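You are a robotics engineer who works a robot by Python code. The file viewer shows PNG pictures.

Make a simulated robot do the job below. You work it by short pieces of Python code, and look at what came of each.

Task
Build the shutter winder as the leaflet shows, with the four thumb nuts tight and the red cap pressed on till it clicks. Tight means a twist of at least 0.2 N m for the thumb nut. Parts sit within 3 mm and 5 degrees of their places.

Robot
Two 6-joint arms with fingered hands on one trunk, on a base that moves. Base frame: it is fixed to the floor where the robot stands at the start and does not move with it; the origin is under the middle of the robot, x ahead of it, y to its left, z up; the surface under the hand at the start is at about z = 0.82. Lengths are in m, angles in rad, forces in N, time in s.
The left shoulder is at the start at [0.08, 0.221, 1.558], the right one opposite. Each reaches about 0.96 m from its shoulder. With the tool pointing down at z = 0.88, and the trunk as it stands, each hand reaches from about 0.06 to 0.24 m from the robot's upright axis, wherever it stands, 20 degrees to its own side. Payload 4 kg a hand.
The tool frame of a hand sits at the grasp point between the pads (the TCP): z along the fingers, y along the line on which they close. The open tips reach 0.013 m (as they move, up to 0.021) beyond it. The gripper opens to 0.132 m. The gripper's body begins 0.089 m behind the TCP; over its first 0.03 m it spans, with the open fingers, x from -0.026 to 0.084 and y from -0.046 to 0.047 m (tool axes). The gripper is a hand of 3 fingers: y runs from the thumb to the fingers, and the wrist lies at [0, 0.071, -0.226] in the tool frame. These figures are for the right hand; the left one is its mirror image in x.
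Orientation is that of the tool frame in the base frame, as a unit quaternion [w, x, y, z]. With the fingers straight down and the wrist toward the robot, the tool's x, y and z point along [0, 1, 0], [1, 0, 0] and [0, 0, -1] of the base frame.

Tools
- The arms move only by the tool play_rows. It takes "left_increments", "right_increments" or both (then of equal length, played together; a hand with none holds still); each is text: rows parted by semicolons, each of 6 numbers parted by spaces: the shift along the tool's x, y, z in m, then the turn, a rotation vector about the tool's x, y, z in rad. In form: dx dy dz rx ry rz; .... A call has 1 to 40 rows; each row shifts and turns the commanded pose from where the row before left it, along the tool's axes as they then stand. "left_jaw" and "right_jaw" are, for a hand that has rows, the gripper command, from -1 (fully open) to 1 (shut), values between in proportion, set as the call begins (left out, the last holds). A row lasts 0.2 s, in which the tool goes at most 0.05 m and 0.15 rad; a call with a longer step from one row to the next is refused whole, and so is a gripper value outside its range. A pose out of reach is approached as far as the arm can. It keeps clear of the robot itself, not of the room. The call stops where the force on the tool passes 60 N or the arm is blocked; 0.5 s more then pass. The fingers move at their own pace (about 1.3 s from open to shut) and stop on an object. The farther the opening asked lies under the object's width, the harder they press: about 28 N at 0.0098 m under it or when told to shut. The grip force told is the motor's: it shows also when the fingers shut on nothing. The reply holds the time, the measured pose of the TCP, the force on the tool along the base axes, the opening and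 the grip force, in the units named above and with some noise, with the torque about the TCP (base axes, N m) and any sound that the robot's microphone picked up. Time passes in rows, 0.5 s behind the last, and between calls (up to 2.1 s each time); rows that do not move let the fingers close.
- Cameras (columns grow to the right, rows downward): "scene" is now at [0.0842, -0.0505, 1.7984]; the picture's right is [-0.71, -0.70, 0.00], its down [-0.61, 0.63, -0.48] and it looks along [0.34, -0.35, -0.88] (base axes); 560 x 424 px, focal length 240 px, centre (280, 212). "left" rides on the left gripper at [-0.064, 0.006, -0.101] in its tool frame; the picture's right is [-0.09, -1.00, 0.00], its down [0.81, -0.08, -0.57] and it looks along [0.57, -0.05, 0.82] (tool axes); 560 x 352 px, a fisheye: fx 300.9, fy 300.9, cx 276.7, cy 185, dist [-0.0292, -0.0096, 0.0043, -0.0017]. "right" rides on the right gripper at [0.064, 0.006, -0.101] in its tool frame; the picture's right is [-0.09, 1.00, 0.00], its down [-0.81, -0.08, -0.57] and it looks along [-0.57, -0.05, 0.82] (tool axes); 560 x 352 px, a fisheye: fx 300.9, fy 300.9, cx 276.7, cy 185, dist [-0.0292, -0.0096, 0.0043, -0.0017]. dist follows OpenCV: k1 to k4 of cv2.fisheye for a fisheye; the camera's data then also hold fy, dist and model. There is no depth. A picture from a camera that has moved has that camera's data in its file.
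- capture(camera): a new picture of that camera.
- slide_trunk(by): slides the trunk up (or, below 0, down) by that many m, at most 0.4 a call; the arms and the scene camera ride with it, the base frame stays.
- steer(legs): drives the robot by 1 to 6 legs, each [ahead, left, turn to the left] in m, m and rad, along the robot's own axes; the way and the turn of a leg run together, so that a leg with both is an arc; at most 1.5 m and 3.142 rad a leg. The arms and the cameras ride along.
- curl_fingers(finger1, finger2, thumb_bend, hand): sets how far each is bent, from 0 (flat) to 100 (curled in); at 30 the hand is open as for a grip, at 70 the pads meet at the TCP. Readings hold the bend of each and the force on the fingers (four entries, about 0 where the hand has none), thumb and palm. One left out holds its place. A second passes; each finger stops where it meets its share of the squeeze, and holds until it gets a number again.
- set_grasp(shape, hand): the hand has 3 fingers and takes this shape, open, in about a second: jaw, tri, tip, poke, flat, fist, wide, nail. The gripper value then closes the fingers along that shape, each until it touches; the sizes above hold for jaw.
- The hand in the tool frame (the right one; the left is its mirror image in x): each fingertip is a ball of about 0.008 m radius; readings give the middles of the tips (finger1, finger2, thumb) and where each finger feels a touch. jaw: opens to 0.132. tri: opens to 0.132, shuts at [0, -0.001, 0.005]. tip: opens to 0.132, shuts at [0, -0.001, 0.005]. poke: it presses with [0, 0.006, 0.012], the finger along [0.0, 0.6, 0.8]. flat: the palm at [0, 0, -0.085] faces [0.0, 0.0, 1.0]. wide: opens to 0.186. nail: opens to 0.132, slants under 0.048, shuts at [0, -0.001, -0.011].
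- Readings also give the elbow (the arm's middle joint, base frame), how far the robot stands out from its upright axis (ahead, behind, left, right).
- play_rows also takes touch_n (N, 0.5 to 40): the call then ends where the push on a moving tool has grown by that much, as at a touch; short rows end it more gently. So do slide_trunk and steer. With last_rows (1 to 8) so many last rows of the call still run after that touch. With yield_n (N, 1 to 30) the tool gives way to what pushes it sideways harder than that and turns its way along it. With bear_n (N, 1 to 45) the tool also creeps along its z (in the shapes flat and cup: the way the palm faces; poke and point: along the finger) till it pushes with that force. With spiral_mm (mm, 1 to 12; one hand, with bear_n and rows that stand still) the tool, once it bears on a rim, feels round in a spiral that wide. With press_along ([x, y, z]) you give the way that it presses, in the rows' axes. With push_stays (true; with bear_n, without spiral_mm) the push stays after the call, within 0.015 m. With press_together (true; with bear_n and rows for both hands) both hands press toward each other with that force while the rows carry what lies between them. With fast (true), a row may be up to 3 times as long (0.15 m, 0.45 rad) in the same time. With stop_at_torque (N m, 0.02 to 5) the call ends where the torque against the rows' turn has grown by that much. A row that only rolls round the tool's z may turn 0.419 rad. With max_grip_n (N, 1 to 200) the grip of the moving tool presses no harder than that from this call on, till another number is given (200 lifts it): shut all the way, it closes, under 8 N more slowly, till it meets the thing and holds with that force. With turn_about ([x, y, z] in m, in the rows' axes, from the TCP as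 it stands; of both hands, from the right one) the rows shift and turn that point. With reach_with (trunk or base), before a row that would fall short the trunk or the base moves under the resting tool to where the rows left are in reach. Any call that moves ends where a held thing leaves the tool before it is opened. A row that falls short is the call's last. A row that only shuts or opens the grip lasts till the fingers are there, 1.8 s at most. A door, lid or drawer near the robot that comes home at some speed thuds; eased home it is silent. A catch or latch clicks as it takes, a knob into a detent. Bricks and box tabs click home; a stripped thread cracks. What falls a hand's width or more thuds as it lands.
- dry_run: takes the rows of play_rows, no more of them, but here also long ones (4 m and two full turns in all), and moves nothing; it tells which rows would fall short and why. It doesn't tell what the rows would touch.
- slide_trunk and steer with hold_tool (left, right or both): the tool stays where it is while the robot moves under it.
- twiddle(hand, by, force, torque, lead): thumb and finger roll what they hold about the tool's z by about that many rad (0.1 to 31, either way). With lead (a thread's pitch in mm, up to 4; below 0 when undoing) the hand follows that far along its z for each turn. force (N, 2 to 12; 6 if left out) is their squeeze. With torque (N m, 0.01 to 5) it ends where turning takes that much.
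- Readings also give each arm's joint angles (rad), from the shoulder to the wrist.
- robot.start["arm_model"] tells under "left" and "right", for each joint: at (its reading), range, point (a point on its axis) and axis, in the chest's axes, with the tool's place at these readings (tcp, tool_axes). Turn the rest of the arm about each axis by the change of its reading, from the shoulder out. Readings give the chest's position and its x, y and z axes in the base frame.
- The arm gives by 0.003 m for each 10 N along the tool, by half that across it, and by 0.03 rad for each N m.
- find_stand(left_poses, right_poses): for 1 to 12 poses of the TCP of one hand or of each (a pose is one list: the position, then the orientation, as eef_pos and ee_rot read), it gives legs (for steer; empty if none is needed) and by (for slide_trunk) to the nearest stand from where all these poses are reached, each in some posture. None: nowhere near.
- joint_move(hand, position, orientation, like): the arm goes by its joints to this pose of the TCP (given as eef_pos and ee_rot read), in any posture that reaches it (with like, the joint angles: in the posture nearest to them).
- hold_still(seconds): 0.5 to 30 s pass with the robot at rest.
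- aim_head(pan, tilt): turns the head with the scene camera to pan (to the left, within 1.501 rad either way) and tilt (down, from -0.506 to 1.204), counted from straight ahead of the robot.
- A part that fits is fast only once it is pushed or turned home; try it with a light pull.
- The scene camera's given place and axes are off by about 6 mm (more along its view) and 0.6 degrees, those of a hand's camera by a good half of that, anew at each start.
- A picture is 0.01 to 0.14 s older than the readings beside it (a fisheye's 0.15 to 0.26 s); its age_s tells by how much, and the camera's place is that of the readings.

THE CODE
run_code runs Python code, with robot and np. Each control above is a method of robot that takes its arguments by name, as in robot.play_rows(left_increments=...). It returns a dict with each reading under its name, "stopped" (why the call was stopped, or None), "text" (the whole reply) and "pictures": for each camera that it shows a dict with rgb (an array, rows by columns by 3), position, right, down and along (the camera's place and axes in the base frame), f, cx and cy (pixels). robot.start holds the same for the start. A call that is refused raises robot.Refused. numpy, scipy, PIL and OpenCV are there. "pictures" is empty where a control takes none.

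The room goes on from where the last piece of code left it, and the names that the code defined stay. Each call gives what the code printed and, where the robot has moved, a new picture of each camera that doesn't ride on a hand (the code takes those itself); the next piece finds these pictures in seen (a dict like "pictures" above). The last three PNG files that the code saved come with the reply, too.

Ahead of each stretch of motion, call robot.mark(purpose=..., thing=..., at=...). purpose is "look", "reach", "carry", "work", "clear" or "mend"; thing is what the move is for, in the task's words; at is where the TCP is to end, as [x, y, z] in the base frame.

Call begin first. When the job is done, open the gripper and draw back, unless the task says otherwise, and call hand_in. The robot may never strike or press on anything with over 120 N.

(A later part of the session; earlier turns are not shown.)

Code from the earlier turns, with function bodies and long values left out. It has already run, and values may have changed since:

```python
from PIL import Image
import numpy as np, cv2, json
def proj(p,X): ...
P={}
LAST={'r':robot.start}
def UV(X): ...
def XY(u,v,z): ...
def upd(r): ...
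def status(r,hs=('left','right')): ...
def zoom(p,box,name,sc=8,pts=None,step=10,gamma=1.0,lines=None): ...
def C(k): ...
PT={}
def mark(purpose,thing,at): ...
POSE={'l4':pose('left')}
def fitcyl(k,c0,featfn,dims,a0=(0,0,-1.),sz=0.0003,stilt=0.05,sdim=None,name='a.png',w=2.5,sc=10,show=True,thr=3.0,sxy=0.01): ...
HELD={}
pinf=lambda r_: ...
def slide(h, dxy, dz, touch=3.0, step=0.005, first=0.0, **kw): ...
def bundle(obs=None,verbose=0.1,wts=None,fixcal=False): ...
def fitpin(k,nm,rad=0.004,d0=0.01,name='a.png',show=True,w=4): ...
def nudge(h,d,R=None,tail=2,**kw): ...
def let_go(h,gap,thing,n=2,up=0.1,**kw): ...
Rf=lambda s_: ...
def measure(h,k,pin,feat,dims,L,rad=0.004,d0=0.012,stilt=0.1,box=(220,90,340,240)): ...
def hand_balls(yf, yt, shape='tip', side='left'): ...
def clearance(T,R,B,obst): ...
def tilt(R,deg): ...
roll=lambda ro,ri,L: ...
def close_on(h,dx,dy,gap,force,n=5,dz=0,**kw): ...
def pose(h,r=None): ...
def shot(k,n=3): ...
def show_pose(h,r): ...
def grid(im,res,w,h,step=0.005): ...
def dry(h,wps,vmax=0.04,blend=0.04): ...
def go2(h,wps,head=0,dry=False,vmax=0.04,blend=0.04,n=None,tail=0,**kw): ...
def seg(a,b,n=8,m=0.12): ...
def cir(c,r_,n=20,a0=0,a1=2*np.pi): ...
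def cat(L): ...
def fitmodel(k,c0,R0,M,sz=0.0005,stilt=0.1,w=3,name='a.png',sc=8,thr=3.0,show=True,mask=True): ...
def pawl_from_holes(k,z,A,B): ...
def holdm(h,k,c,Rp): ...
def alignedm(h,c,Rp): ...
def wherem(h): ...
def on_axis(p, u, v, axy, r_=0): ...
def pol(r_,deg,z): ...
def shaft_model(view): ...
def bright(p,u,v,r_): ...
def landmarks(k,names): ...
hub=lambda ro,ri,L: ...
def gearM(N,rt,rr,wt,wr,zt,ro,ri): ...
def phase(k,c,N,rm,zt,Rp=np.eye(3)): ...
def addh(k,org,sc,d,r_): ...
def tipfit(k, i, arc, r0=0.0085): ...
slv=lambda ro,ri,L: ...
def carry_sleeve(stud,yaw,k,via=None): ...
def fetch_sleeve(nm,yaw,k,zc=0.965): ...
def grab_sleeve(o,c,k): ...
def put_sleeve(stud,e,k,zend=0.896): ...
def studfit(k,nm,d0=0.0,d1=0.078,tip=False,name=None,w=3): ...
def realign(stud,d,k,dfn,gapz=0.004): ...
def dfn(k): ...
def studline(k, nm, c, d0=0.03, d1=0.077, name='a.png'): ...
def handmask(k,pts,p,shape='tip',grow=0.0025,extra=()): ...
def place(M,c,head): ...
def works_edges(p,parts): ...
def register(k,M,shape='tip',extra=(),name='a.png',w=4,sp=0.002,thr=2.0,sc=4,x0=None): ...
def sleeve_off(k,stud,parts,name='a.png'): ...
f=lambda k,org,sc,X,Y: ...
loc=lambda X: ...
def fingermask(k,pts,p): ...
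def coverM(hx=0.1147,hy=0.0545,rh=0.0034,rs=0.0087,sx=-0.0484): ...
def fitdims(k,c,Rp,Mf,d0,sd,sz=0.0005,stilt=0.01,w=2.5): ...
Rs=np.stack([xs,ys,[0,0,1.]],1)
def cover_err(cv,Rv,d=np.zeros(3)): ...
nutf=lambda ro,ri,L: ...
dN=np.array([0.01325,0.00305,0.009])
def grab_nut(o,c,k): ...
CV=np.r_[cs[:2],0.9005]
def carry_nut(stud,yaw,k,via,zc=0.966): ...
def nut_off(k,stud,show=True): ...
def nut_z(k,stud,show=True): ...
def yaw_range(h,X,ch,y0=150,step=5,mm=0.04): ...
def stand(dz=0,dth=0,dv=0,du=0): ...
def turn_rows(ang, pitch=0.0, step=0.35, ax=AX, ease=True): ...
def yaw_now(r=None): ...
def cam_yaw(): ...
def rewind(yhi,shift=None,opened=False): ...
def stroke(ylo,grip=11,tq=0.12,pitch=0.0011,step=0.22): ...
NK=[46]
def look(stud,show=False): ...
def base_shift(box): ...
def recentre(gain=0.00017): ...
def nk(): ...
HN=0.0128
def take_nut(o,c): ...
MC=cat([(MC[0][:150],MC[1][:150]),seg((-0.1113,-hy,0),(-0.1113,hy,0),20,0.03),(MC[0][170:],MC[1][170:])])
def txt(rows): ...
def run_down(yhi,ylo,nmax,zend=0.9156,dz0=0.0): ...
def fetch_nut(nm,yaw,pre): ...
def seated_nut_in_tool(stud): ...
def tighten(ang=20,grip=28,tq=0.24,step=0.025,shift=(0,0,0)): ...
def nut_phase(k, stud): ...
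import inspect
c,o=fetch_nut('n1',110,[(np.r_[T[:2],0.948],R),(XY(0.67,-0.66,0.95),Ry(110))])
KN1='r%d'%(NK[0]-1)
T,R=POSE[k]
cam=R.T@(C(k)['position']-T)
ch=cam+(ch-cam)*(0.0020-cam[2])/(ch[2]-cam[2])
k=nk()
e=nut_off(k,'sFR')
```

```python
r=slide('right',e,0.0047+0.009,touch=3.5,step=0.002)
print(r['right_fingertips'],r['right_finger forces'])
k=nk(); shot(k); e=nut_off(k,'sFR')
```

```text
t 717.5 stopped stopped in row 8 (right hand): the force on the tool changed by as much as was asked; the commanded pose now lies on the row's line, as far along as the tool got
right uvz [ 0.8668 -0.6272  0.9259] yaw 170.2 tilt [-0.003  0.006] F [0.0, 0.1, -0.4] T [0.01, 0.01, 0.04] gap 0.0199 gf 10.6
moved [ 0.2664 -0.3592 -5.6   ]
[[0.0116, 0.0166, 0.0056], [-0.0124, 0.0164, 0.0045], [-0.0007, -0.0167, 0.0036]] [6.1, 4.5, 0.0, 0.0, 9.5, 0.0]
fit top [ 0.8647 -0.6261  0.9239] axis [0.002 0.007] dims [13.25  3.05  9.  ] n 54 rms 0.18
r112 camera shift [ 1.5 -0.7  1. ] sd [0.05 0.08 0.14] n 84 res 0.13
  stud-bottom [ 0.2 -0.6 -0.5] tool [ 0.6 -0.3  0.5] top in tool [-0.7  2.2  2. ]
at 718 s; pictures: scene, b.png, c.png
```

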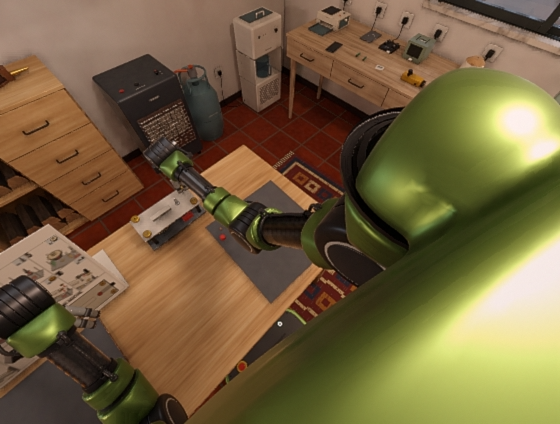

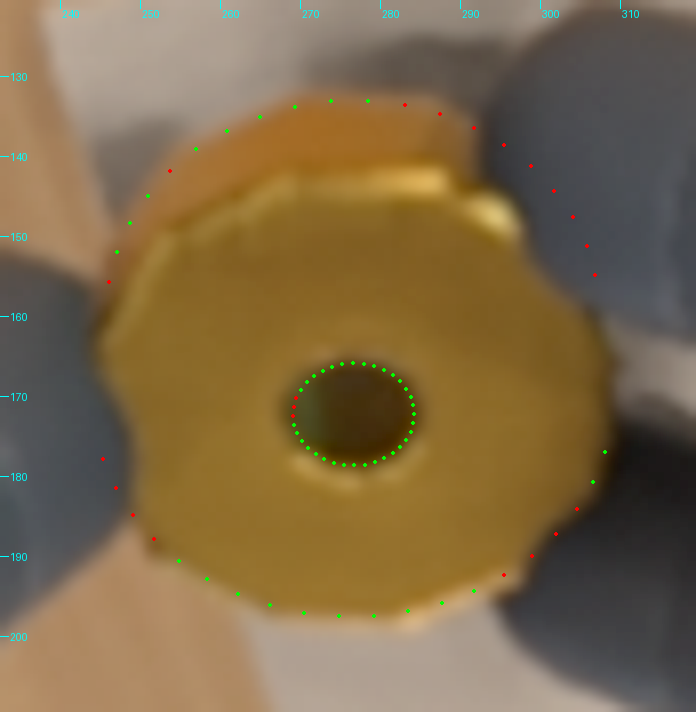

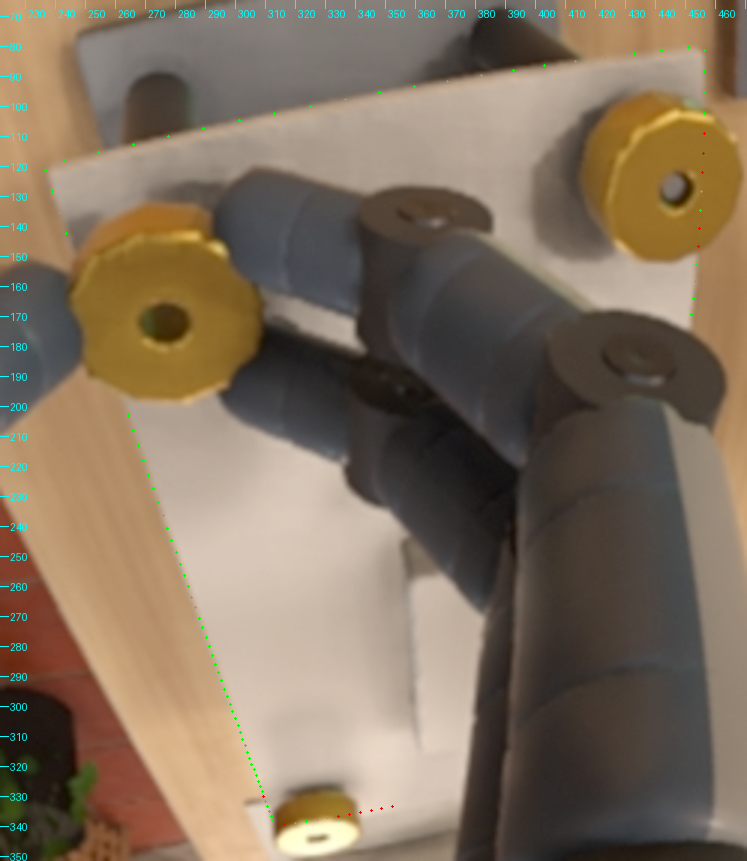

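```python
r=slide('right',e*0.9,0.0095,touch=3.5,step=0.0015)
print(r['right_fingertips'],r['right_finger forces'])
k=nk(); shot(k); e=nut_off(k,'sFR')
```

```text
t 719.3 stopped stopped in row 6 (right hand): the force on the tool changed by as much as was asked; the commanded pose now lies on the row's line, as far along as the tool got
right uvz [ 0.8665 -0.6276  0.9255] yaw 170.2 tilt [-0.001  0.007] F [0.0, 1.3, 0.6] T [0.0, -0.02, 0.02] gap 0.0188 gf 11.5
moved [-0.2433 -0.3475 -0.4   ]
[[0.0116, 0.0166, 0.0056], [-0.0124, 0.0164, 0.0045], [-0.0002, -0.017, 0.0032]] [6.0, 5.1, 0.1, 0.1, 9.9, 0.0]
fit top [ 0.8642 -0.6265  0.9235] axis [0.002 0.008] dims [13.25  3.05  9.  ] n 55 rms 0.49
r113 camera shift [ 1.6 -0.5  1. ] sd [0.05 0.08 0.13] n 82 res 0.11
  stud-bottom [ 0.6 -0.5 -0.1] tool [ 0.4 -0.6  0.1] top in tool [-0.6  2.5  2. ]
at 719 s; pictures: scene, b.png, c.png
```

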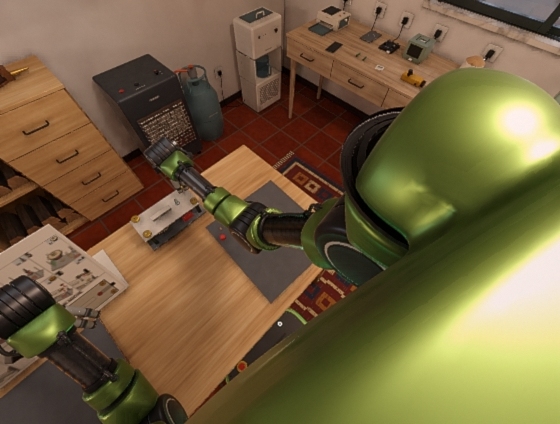

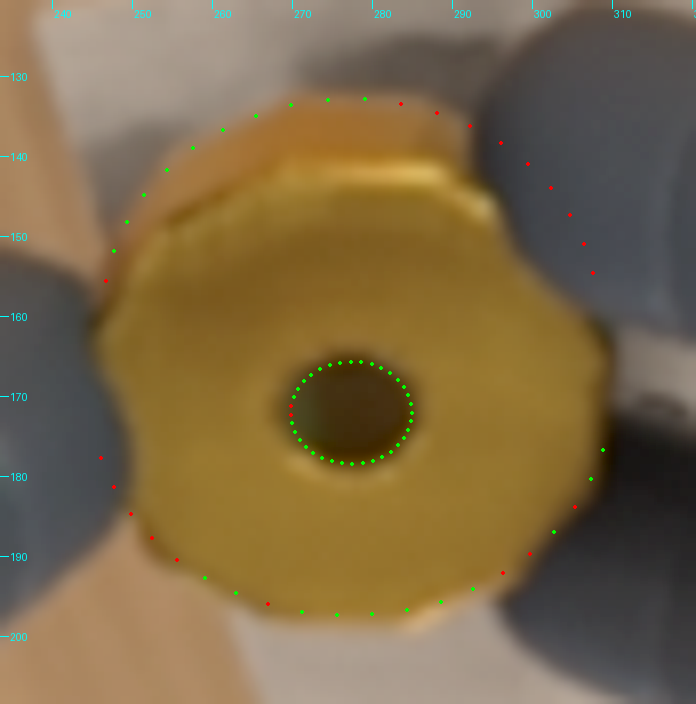

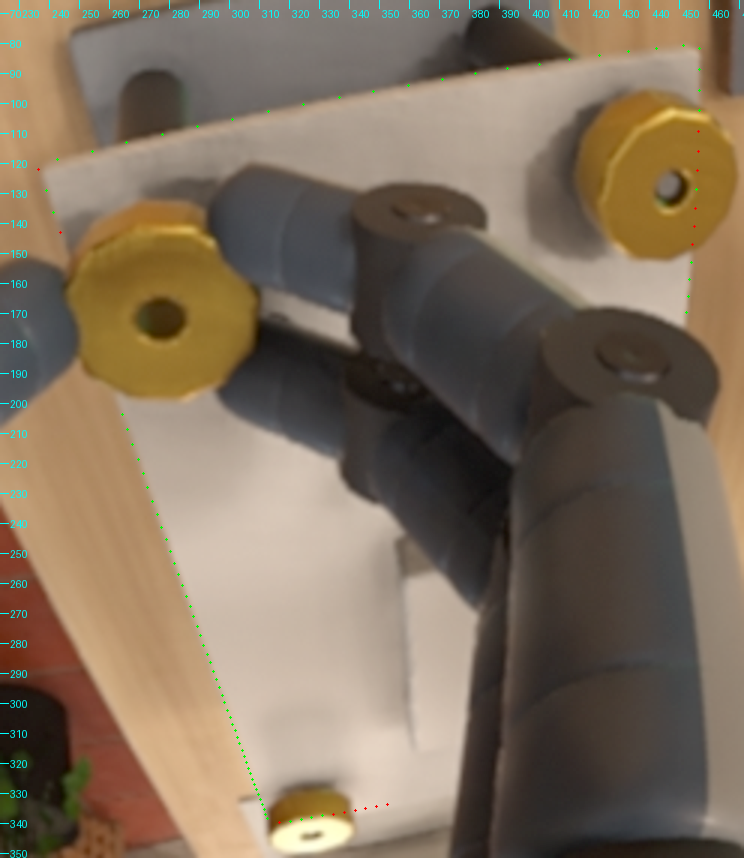

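```python
def nut_free(k,stud,show=False):
    T,R=POSE[k]; ch,ah=HELD['right']; c,a,_=fitcyl(k,T+R@ch,nutf,dN,a0=R@ah,sz=0.001,stilt=0.2,w=3,thr=1.0,name='b.png',sc=8,show=show)
    M=(CV+MC[0]@Rs.T,MC[1]@Rs.T); M=(M[0][:210],M[1][:210])
    x=register(k,M,extra=[(c+a*0.0045,0.0135),(PT['sNR_t']-[0,0,0.004],0.015),(PT['sFL_t']-[0,0,0.004],0.015)],name=None)
    e=PT[stud+'_t']-(c+a*HN+x); print(k,'  stud-bottom tool',np.round(R.T@e*1000,1),'top in tool',np.round(R.T@(c-T)*1000,1),'axis in tool',np.round(R.T@a,3)); return e
for kk in ['r109','r110','r111','r112','r113']:
    try: e=nut_free(kk,'sFR',show=(kk=='r113'))
    except Exception as ex_: print(kk,ex_)
print('--- sNL, sNR for comparison')
for kk in ['r82','r83','r84']:
    try: nut_free(kk,'sNL')
    except Exception as ex_: print(kk,ex_)
shot('l97'); zoom(P['l97'],(130,230,330,352),'a.png',5,gamma=0.8)
```

```text
fit top [ 0.5495 -0.8909  0.8409] axis [ 0.011 -0.022] dims [13.25  3.05  9.  ] n 61 rms 0.17
r109 camera shift [0. 0. 0.] sd [0.67 0.67 0.67] n 0 res nan
r109   stud-bottom tool [-387.4  141.1  -83.3] top in tool [-0.2  2.9  1.8] axis in tool [-0.003 -0.026  1.   ]
fit top [ 0.8669 -0.6286  0.9319] axis [ 0.011 -0.02 ] dims [13.25  3.05  9.  ] n 59 rms 0.17
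r110 camera shift [ 1.4 -0.3 -0.3] sd [0.06 0.09 0.16] n 70 res 0.12
r110   stud-bottom tool [-1.4  2.4  7.2] top in tool [-0.5  2.   2.1] axis in tool [ 0.023 -0.015  1.   ]
fit top [ 0.8646 -0.6261  0.9296] axis [-0.001 -0.022] dims [13.25  3.05  9.  ] n 60 rms 0.16
r111 camera shift [ 1.8 -1.6 -0.4] sd [0.06 0.09 0.17] n 72 res 0.11
r111   stud-bottom tool [-0.6  0.2  4.7] top in tool [-0.4  2.   1.9] axis in tool [ 0.027 -0.005  1.   ]
fit top [ 0.8646 -0.6263  0.9242] axis [0.025 0.004] dims [13.25  3.05  9.  ] n 55 rms 0.19
r112 camera shift [ 1.5 -0.7  1. ] sd [0.06 0.09 0.19] n 70 res 0.12
r112   stud-bottom tool [ 0.4 -0.1  0.8] top in tool [-0.5  2.3  1.7] axis in tool [-0.002 -0.025  1.   ]
fit top [ 0.8641 -0.6267  0.9237] axis [0.046 0.051] dims [13.25  3.05  9.  ] n 57 rms 0.24
r113 camera shift [ 1.6 -0.5  1. ] sd [0.06 0.09 0.18] n 68 res 0.1
r113   stud-bottom tool [ 0.8 -0.2  0.3] top in tool [-0.4  2.5  1.8] axis in tool [-0.052 -0.037  0.998]
--- sNL, sNR for comparison
fit top [ 0.7887 -0.4344  0.9282] axis [ 0.002 -0.028] dims [13.25  3.05  9.  ] n 53 rms 0.15
r82 camera shift [ 1.1 -1.4  0.5] sd [0.07 0.14 0.11] n 39 res 0.07
r82   stud-bottom tool [-0.1  0.   4.1] top in tool [-1.5  2.1  1.8] axis in tool [0.034 0.002 0.999]
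fit top [ 0.7888 -0.4333  0.9243] axis [ 0.034 -0.058] dims [13.25  3.05  9.  ] n 54 rms 0.15
r83 camera shift [ 0.8 -1.6 -1. ] sd [0.06 0.13 0.1 ] n 38 res 0.07
r83   stud-bottom tool [ 0.3  0.3 -1.3] top in tool [-1.5  2.2  1.9] axis in tool [ 0.068 -0.028  0.997]
fit top [ 0.79   -0.4341  0.9149] axis [ 0.022 -0.042] dims [13.25  3.05  9.  ] n 54 rms 0.1
r84 camera shift [-0.6  0.7  0.5] sd [0.06 0.14 0.09] n 35 res 0.08
r84   stud-bottom tool [ 2.   0.  -9.2] top in tool [-1.6  2.2  1.9] axis in tool [ 0.05  -0.019  0.999]
at 719 s; pictures: b.png, a.png
```

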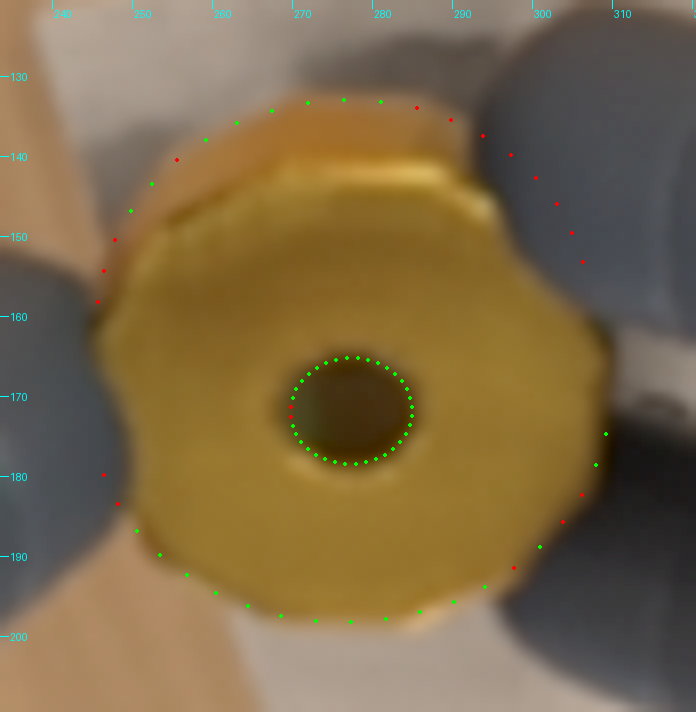

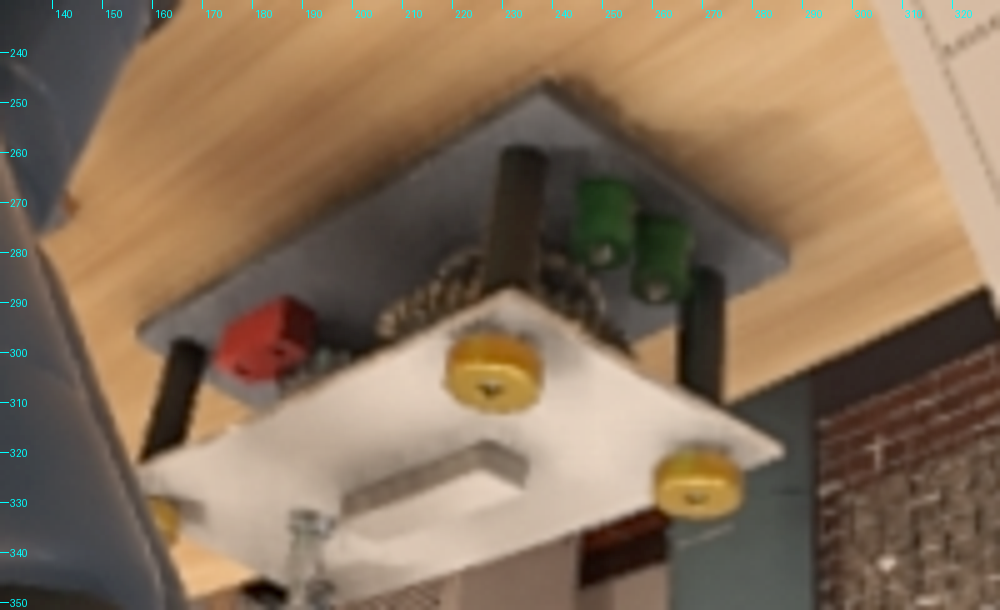

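```python
rows=[np.array([-0.0004,-0.0002,-0.001,0,0,0]),np.array([-0.0005,-0.0002,0,0,0,0]),np.zeros(6)]+[np.array([0,0,0.0015,0,0,0])]*7
T0=pose('right')[0]
r=upd(robot.play_rows(right_increments=txt(rows),touch_n=3.5)); status(r,('right',)); print('moved',pose('right')[1].T@(pose('right')[0]-T0)*1000)
print(r['right_fingertips'],r['right_finger forces'])
k=nk(); shot(k); e=nut_free(k,'sFR',show=True)
```

```text
t 721.5 stopped None
right uvz [ 0.8666 -0.6244  0.9181] yaw 170.2 tilt [-0.     0.006] F [0.3, 2.2, 1.5] T [-0.03, 0.04, -0.01] gap 0.0192 gf 7.9
moved [-3.0809  0.4884  7.4161]
[[0.0116, 0.0166, 0.0056], [-0.0124, 0.0164, 0.0045], [-0.0002, -0.017, 0.0032]] [4.8, 4.3, 0.0, 0.1, 6.8, 0.1]
fit top [ 0.8645 -0.6235  0.9164] axis [ 0.018 -0.017] dims [13.25  3.05  9.  ] n 61 rms 0.31
r114 camera shift [ 1.9 -2.1  0.9] sd [0.07 0.09 0.19] n 72 res 0.19
r114   stud-bottom tool [ 1.5 -0.  -7.2] top in tool [-0.6  2.3  1.7] axis in tool [ 0.019 -0.021  1.   ]
at 722 s; pictures: scene, b.png
```

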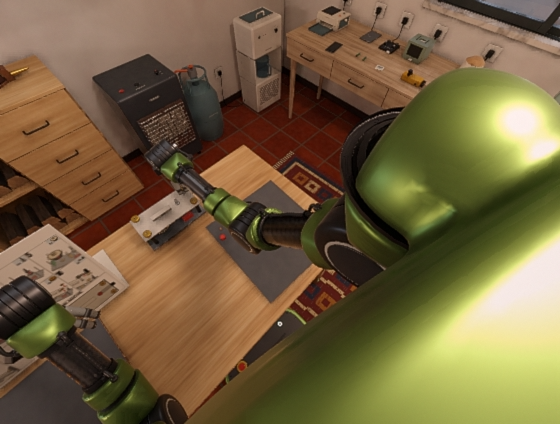

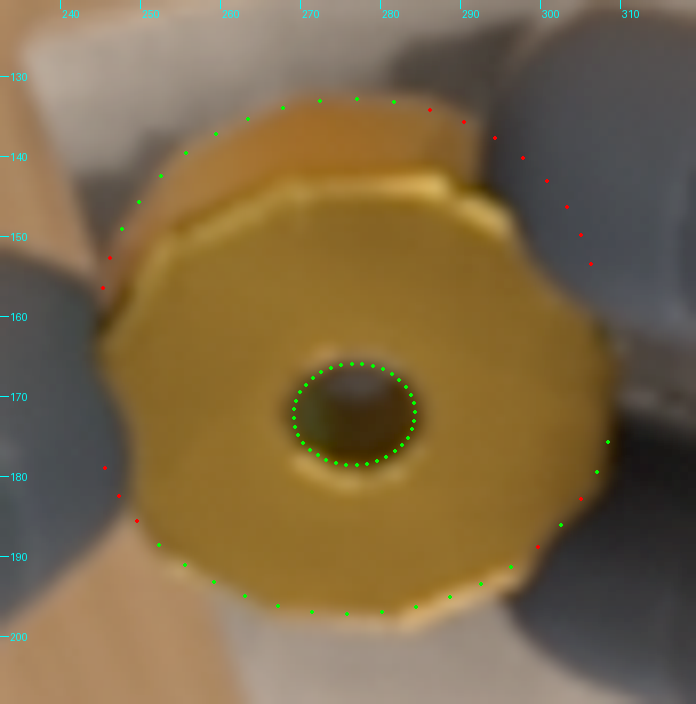

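```python
mark('work','thumb nut',np.r_[pose('right')[0][:2],0.9165])
F=np.array(LAST['r']['right_ft_force'])
r=slide('right',F*0.00015,0.0022,touch=2.5,step=0.0011)
r=stroke(82,pitch=0.002)
k=nk(); shot(k); e=nut_free(k,'sFR',show=True); print(r['right_fingertips'])
```

```text
t 723.1 stopped stopped in row 4 (right hand): the force on the tool changed by as much as was asked; the commanded pose now lies on the row's line, as far along as the tool got
right uvz [ 0.8663 -0.6245  0.9179] yaw 170.2 tilt [-0.003  0.006] F [1.7, 1.5, 0.4] T [-0.01, -0.01, 0.01] gap 0.0191 gf 12.3
moved [-0.2954 -0.0521 -0.2   ]
t 725.6 yaw 82 F [3.0, -0.2, 1.0] T [0.0, 0.01, 0.01] ff [5.8, 5.2, 0.1, 0.0, 7.0, 0.0] z 0.9176 None 
fit top [ 0.8667 -0.6258  0.9156] axis [ 0.02  -0.085] dims [13.25  3.05  9.  ] n 52 rms 0.25
r115 camera shift [ 0.5 -2.4 -1.6] sd [0.07 0.05 0.16] n 70 res 0.32
r115   stud-bottom tool [  1.3   1.8 -10.4] top in tool [-1.4  2.5  2. ] axis in tool [-0.028 -0.08   0.996]
[[0.0118, 0.0163, 0.0049], [-0.0124, 0.0164, 0.0045], [-0.0002, -0.017, 0.0032]]
at 726 s; pictures: scene, b.png
```

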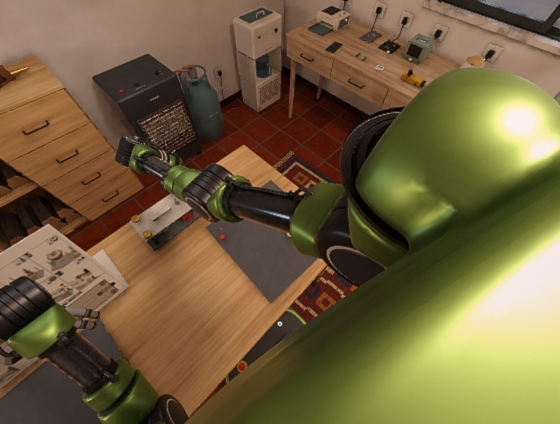

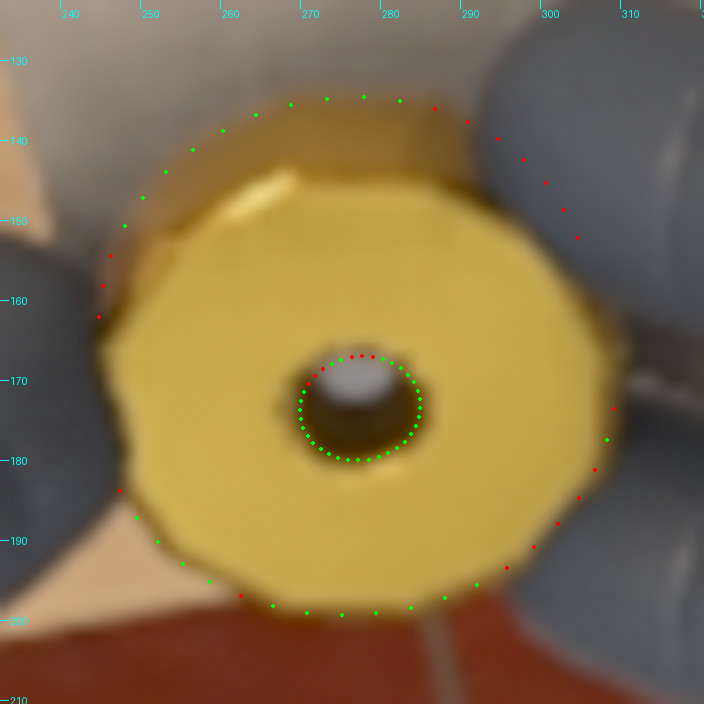

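```python
def gsum(r):
    t=np.array(r['right_fingertips']); return 1000*((t[0,1]+t[1,1])/2-t[2,1])
def run_down(yhi,ylo,nmax,zend=0.9170,dz0=0.0):
    ims=[]; zs=[LAST['r']['right_eef_pos'][2]]
    for i in range(nmax):
        dz=dz0 if i==0 else float(np.clip(0.4*(np.mean(zs[-4:])-zend),-0.0004,0.0004))
        r=rewind(yhi,shift=recentre()+[0,0,dz]); zs.append(r['right_eef_pos'][2]); print('   rewound z',zs[-1],'ff',r['right_finger forces'],r['stopped'])
        if r['stopped'] or max(r['right_finger forces'])>4: break
        r=stroke(ylo,pitch=0); zs.append(r['right_eef_pos'][2]); print('   sum %.1f'%gsum(r))
        k=nk(); shot(k,2); ims.append(zoom(P[k],(235,125,320,210),None,4,step=0,gamma=0.8))
        if r['stopped'] or np.linalg.norm(r['right_ft_force'])>9 or r['right_torque'][2]>0.11 or gsum(r)<28.5: break
    if ims:
        W=Image.new('RGB',(340*min(len(ims),4),340*((len(ims)+3)//4)))
        for i,im in enumerate(ims): W.paste(im,(i%4*340,i//4*340))
        W.save('a.png')
    return r
r=run_down(171,82,5)
```

```text
rewound z 0.9152 ff [0.0, 0.1, 0.1, 0.1, 0.1, 0.1] None
t 731.6 yaw 82 F [-1.3, 0.8, 0.4] T [0.01, -0.01, 0.0] ff [7.0, 4.4, 0.1, 0.0, 9.0, 0.0] z 0.9157 None 
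   sum 33.5
   rewound z 0.9175 ff [0.0, 0.1, 0.0, 0.0, 0.0, 0.0] None
t 738.1 yaw 82 F [0.5, 0.1, -1.2] T [0.04, -0.02, 0.02] ff [5.6, 5.6, 0.0, 0.0, 9.9, 0.0] z 0.9179 None 
   sum 33.2
   rewound z 0.919 ff [0.0, 0.1, 0.1, 0.0, 0.0, 0.1] None
t 744.8 yaw 82 F [-0.8, 0.3, 0.6] T [0.02, -0.02, 0.02] ff [6.1, 5.7, 0.1, 0.1, 10.3, 0.0] z 0.9161 None 
   sum 32.5
   rewound z 0.916 ff [0.0, 0.1, 0.0, 0.1, 0.0, 0.0] None
t 751.1 yaw 82 F [1.4, 1.7, -0.7] T [0.01, -0.03, 0.04] ff [5.5, 6.7, 0.0, 0.0, 8.7, 0.1] z 0.9149 None 
   sum 33.9
   rewound z 0.9175 ff [0.1, 0.0, 0.0, 0.1, 0.1, 0.0] None
t 757.3 yaw 82 F [1.1, 0.1, -0.7] T [0.0, -0.02, 0.04] ff [5.0, 4.4, 0.0, 0.1, 7.7, 0.0] z 0.9166 None 
   sum 34.6
at 757 s; pictures: scene, a.png
```

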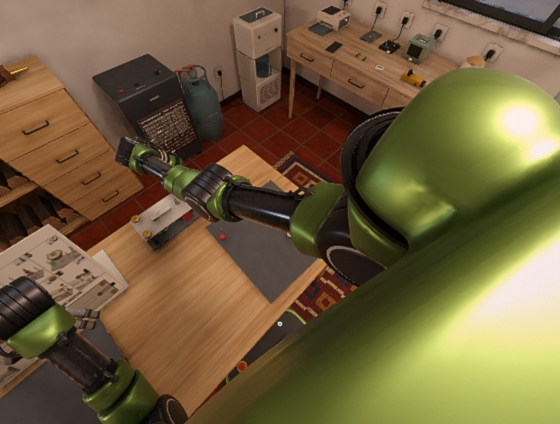

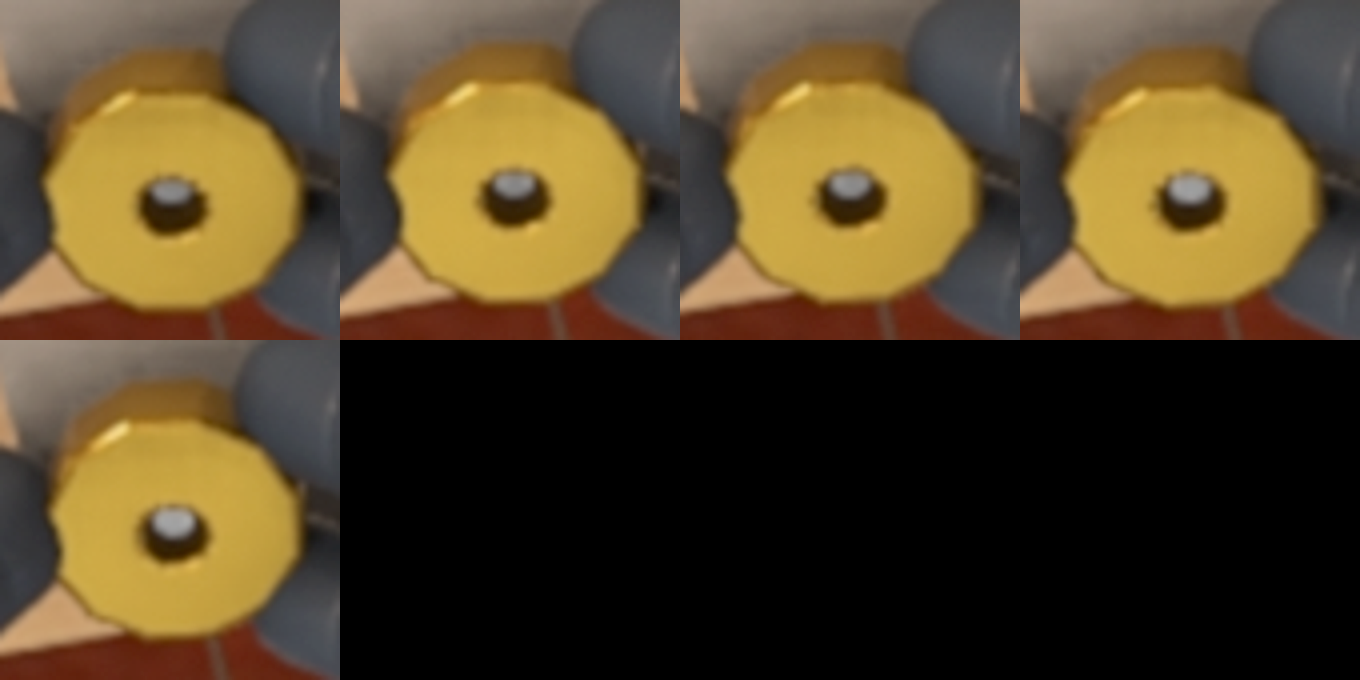

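```python
r=run_down(171,82,5,dz0=-0.0002)
```

```text
rewound z 0.9169 ff [0.0, 0.0, 0.0, 0.0, 0.0, 0.0] None
t 763.5 yaw 82 F [1.7, 1.3, -0.3] T [0.0, -0.01, 0.01] ff [4.4, 4.1, 0.0, 0.0, 6.2, 0.0] z 0.9165 None 
   sum 34.6
   rewound z 0.9152 ff [0.1, 0.0, 0.1, 0.1, 0.1, 0.0] None
t 769.8 yaw 82 F [0.7, -1.7, -0.7] T [-0.01, -0.01, 0.01] ff [3.7, 3.7, 0.0, 0.0, 7.1, 0.1] z 0.9165 None 
   sum 34.8
   rewound z 0.9178 ff [0.0, 0.0, 0.1, 0.1, 0.0, 0.0] None
t 776.1 yaw 82 F [2.2, -0.1, 0.1] T [0.03, 0.04, 0.06] ff [4.9, 4.0, 0.0, 0.0, 7.4, 0.0] z 0.916 None 
   sum 35.0
   rewound z 0.9167 ff [0.0, 0.0, 0.0, 0.0, 0.0, 0.1] None
t 782.2 yaw 82 F [2.0, 0.5, -0.2] T [0.04, -0.01, -0.01] ff [5.7, 5.4, 0.1, 0.1, 8.9, 0.0] z 0.9173 None 
   sum 34.4
   rewound z 0.9181 ff [0.0, 0.0, 0.0, 0.0, 0.1, 0.0] None
t 788.4 yaw 82 F [-1.9, -0.9, 1.6] T [0.04, 0.01, 0.01] ff [6.4, 4.4, 0.1, 0.0, 11.0, 0.0] z 0.9175 None 
   sum 34.5
at 788 s; pictures: scene, a.png
```

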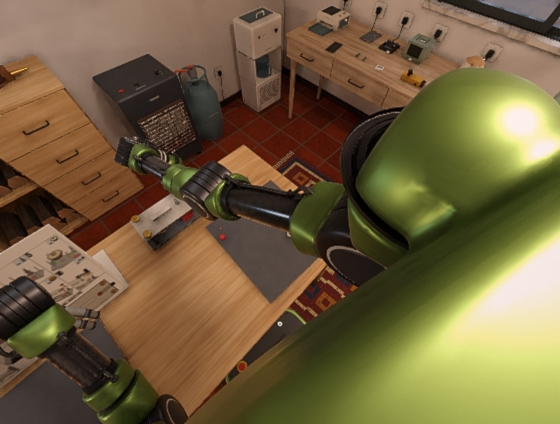

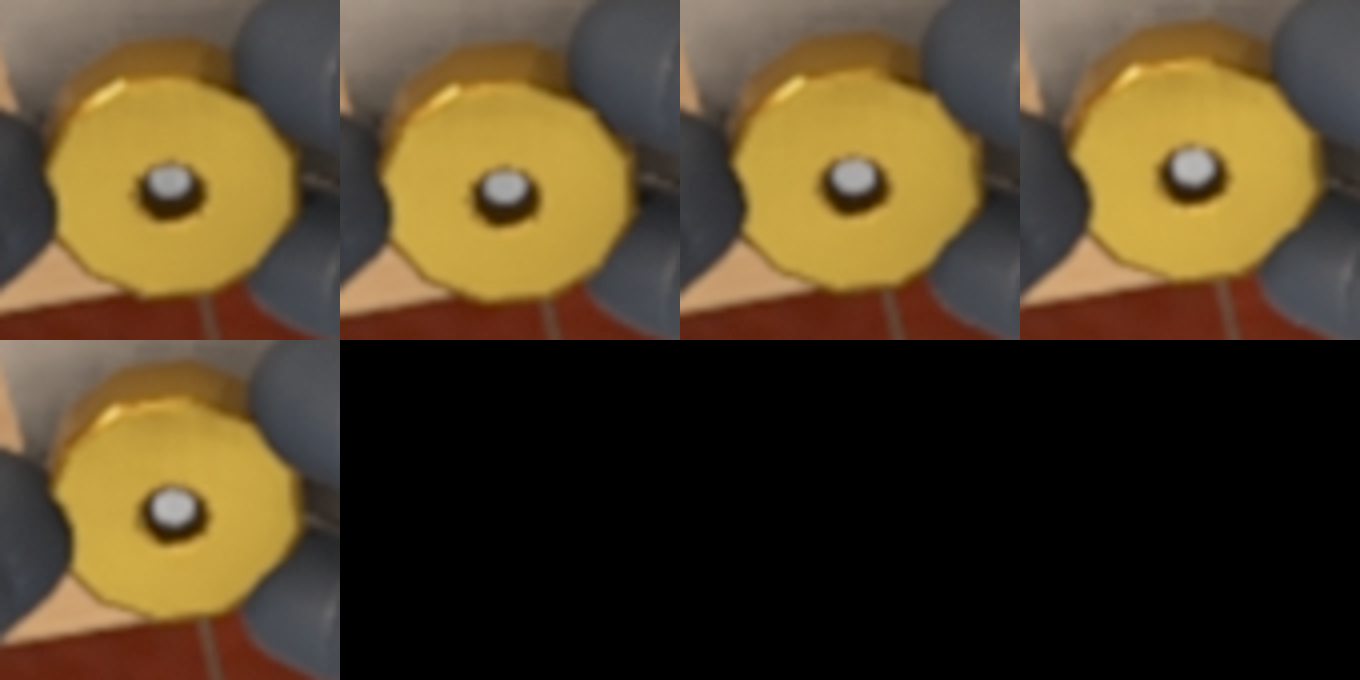

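```python
o,z=seated_nut_in_tool('sFR')
r=run_down(171,82,3,zend=0.9164,dz0=0.0007)
```

```text
r126 camera shift [ 0.8 -2.7 -2.2] sd [0.08 0.06 0.2 ] n 66 res 0.38
fit top [ 0.8653 -0.6255  0.915 ] axis [-0. -0.] dims [13.25  3.05  9.  ] n 54 rms 0.32
in tool [0.5 2.9 2.5] hand z 0.9153429932231995
   rewound z 0.9163 ff [0.0, 0.0, 0.0, 0.0, 0.1, 0.0] None
t 794.7 yaw 82 F [-0.7, -1.5, 1.3] T [0.03, -0.04, 0.02] ff [4.6, 5.0, 0.0, 0.1, 8.2, 0.1] z 0.9162 None 
   sum 33.2
   rewound z 0.918 ff [0.1, 0.1, 0.1, 0.0, 0.0, 0.1] None
t 800.8 yaw 92 F [-2.1, -0.1, 0.6] T [0.04, 0.03, 0.06] ff [7.0, 4.8, 0.1, 0.0, 9.2, 0.0] z 0.9159 stopped in row 10 (right hand): the torque grew by the amount asked; the commanded pose is now the measured one 
   sum 34.0
at 801 s; pictures: scene, c.png, b.png, a.png
```

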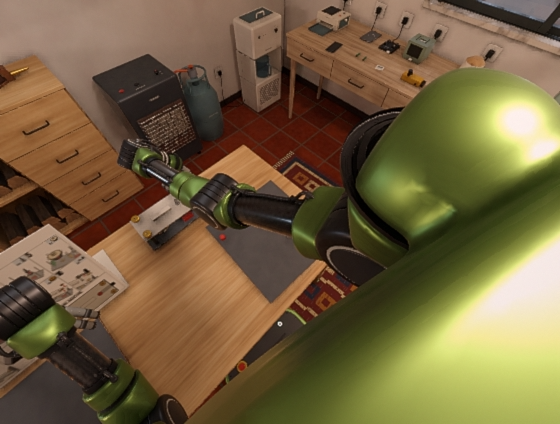

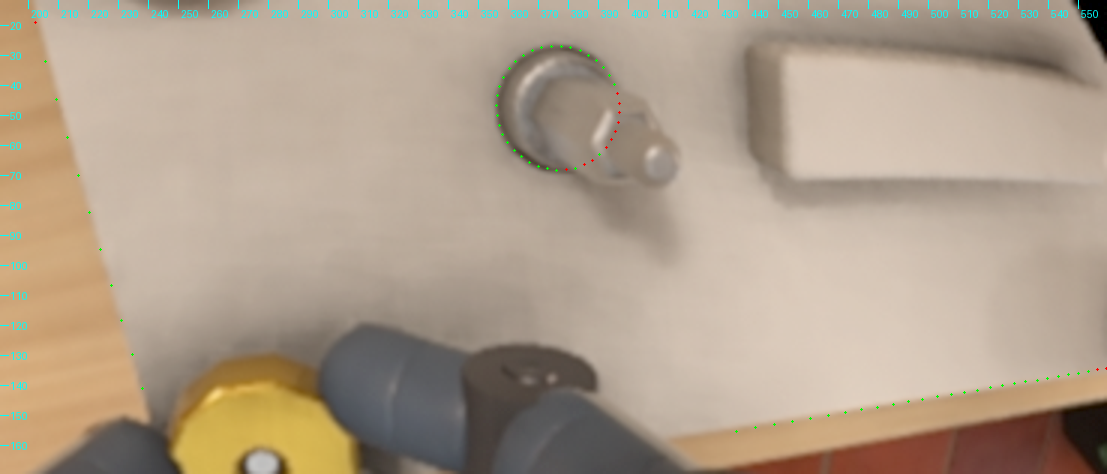

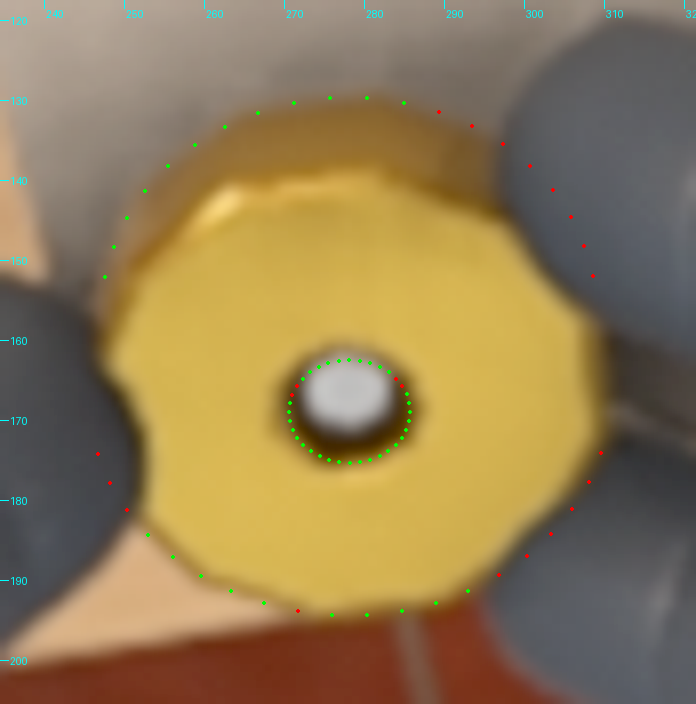

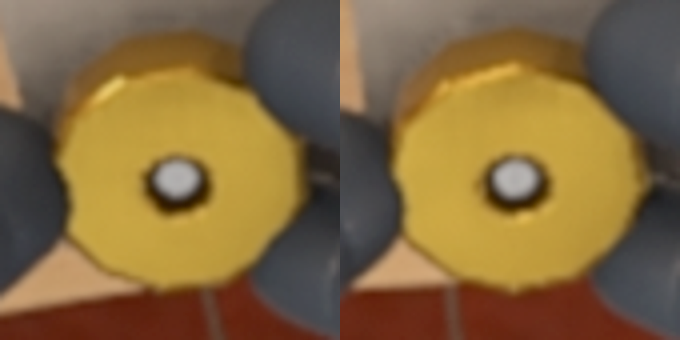

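```python
r=rewind(160,shift=recentre()); print(r['right_finger forces'],r['right_eef_pos'])
r=close_on('right',0,0,0.008,26,n=2); print('sum',gsum(r))
k=nk(); shot(k); nut_phase(k,'sFR')
if gsum(r)>29.5:
    y0=cam_yaw(); rows=turn_rows(np.radians(65),step=0.06,ax=np.array([-0.0003,0.0025,0]),ease=False)
    r=upd(robot.play_rows(right_increments=txt(rows),stop_at_torque=0.30))
    print('t',r['t'],'turned %.1f'%(y0-cam_yaw()),'F',r['right_ft_force'],'T',r['right_torque'],'ff',r['right_finger forces'],'z',r['right_eef_pos'][2],r['stopped'],'sum',gsum(r)); print(r['right_fingertips'],r.get('right_touch')); print([l for l in r['text'].split('\n') if 'sound' in l or 'heard' in l or 'micro' in l])
    k=nk(); shot(k); nut_phase(k,'sFR')
zoom(P[k],(180,90,380,250),'a.png',5,gamma=0.8)
```

```text
[0.0, 0.1, 0.0, 0.1, 0.0, 0.1] [0.7469, -0.7667, 0.9155]
t 805.5 stopped None
right uvz [ 0.8674 -0.6276  0.915 ] yaw 160.3 tilt [-0.005  0.009] F [1.1, 0.0, -0.6] T [0.05, 0.05, -0.06] gap 0.0216 gf 26.1
[[0.012, 0.016, 0.0043], [-0.0118, 0.0167, 0.0043], [-0.0003, -0.0162, 0.002]] [[0.0076, 0.0102, 0.0037], [-0.0074, 0.0141, 0.003], [-0.0013, -0.0102, 0.0021]] [11.1, 12.2, 0.1, 0.0, 21.5, 0.0]
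sum 32.55
fit top [ 0.8649 -0.6254  0.9138] axis [-0. -0.] dims [13.25  3.05  9.  ] n 55 rms 0.36
r129 corner heading 24.3 amp 0.14
t 810.3 turned 33.0 F [-1.4, 0.2, -0.6] T [0.01, 0.02, 0.22] ff [15.7, 12.7, 0.1, 0.1, 21.7, 0.0] z 0.9151 stopped in row 11 (right hand): the torque grew by the amount asked; the commanded pose is now the measured one sum 32.05
[[0.0129, 0.0141, 0.0041], [-0.0123, 0.0176, 0.0041], [-0.0003, -0.0162, 0.002]] [[0.0083, 0.0109, 0.0039], [-0.0086, 0.0146, 0.0045], [0.0009, -0.01, 0.0024]]
[]
fit top [ 0.8659 -0.6251  0.9138] axis [0. 0.] dims [13.25  3.05  9.  ] n 54 rms 0.24
r130 corner heading 7.1 amp 0.14
at 810 s; pictures: scene, a.png
```

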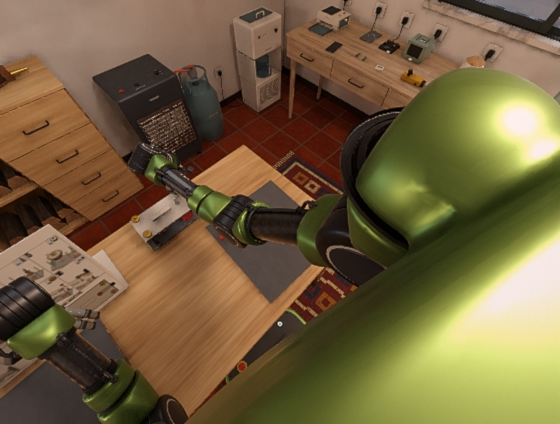

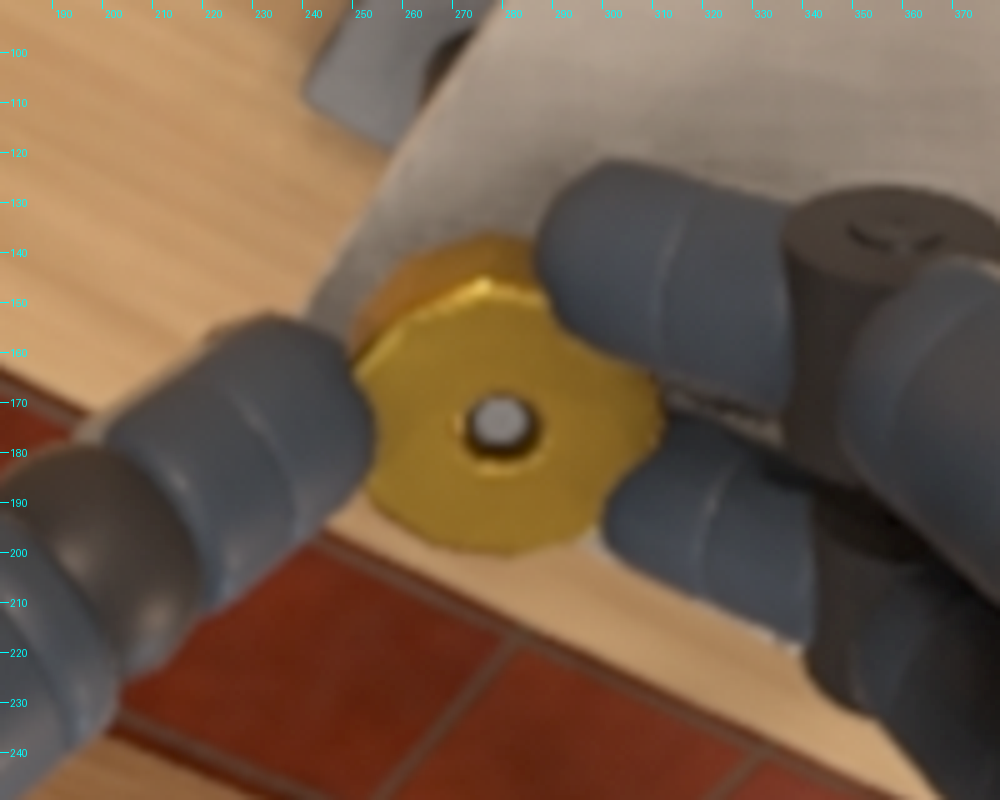

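```python
y0=cam_yaw(); rows=turn_rows(np.radians(14),step=0.04,ax=np.array([-0.0008,0.0028,0]),ease=False)
r=upd(robot.play_rows(right_increments=txt(rows),stop_at_torque=0.12))
print('t',r['t'],'turned %.1f'%(y0-cam_yaw()),'F',r['right_ft_force'],'T',r['right_torque'],'ff',r['right_finger forces'],'z',r['right_eef_pos'][2],r['stopped'],'sum',gsum(r)); print(r['right_fingertips'],r.get('right_touch')); print([l for l in r['text'].split('\n') if 'sound' in l or 'heard' in l or 'micro' in l])
k=nk(); shot(k); nut_phase(k,'sFR'); zoom(P[k],(180,90,380,250),'a.png',5,gamma=0.8)
```

```text
t 812.6 turned 8.5 F [-1.2, 0.3, 0.1] T [0.05, 0.03, 0.28] ff [17.0, 12.4, 0.0, 0.0, 22.1, 0.0] z 0.9151 stopped in row 6 (right hand): the torque grew by the amount asked; the commanded pose is now the measured one sum 31.4
[[0.0129, 0.0141, 0.0041], [-0.0119, 0.0179, 0.0056], [0.0004, -0.0154, 0.0022]] [[0.0077, 0.0113, 0.0041], [-0.008, 0.0146, 0.004], [0.0008, -0.0099, 0.0019]]
[]
fit top [ 0.8681 -0.6278  0.9138] axis [-0. -0.] dims [13.25  3.05  9.  ] n 37 rms 0.34
r131 corner heading 18.3 amp 0.10
at 813 s; pictures: scene, a.png
```

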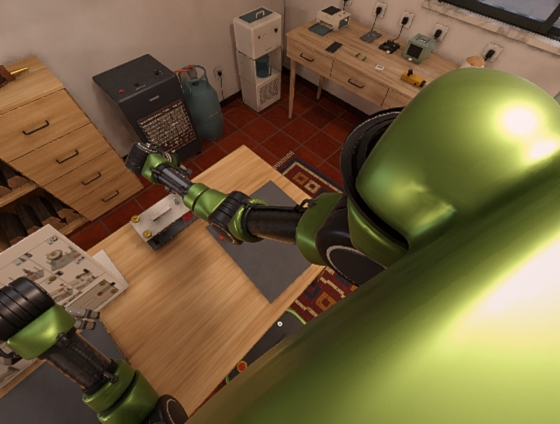

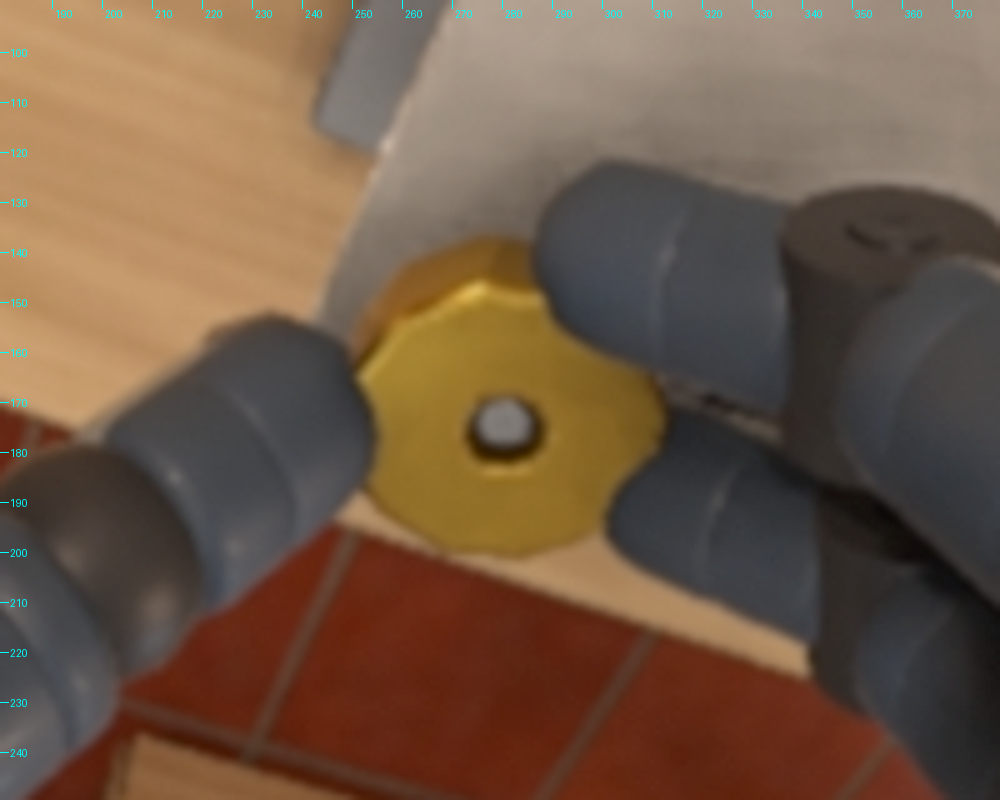

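```python
print({k:np.round(UV(v),4) for k,v in PT.items() if k in ('crank','cap','tip','pR_t','knob')})
pts=np.array([PT['crank'],XY(0.446,-0.875,0.882)])
L=[]
for k in P:
    try:
        p=C(k); q=proj(p,pts); d=np.linalg.norm(pts[0]-p['position']); H,W=P[k]['rgb'].shape[:2]
        fr=((pts-p['position'])@p['along']>0).all()
        if fr and (q[:,0]>0).all() and (q[:,0]<W).all() and (q[:,1]>0).all() and (q[:,1]<H).all(): L.append((round(d,3),k,np.round(q).tolist(),np.round(UV(p['position']),3).tolist()))
    except Exception as e: pass
for l in sorted(L)[:25]: print(l)
```

```text
{'pR_t': array([ 0.8272, -0.58  ,  0.8766]), 'crank': array([ 0.4569, -0.7959,  0.8495]), 'knob': array([ 0.4462, -0.8752,  0.8495]), 'cap': array([ 0.6311, -0.6154,  0.8411]), 'tip': array([ 0.8272, -0.58  ,  0.936 ])}
(np.float64(0.536), 'l80', [[7.0, 206.0], [7.0, 250.0]], [0.807, -0.464, 1.084])
(np.float64(0.709), 'l96', [[12.0, 242.0], [1.0, 262.0]], [0.582, -0.153, 1.121])
(np.float64(0.71), 'l97', [[13.0, 242.0], [2.0, 263.0]], [0.58, -0.152, 1.122])
(np.float64(1.27), 'scene0', [[361.0, 174.0], [376.0, 164.0]], [0.092, -0.035, 1.798])
at 813 s; pictures: none, as the robot has not moved
```

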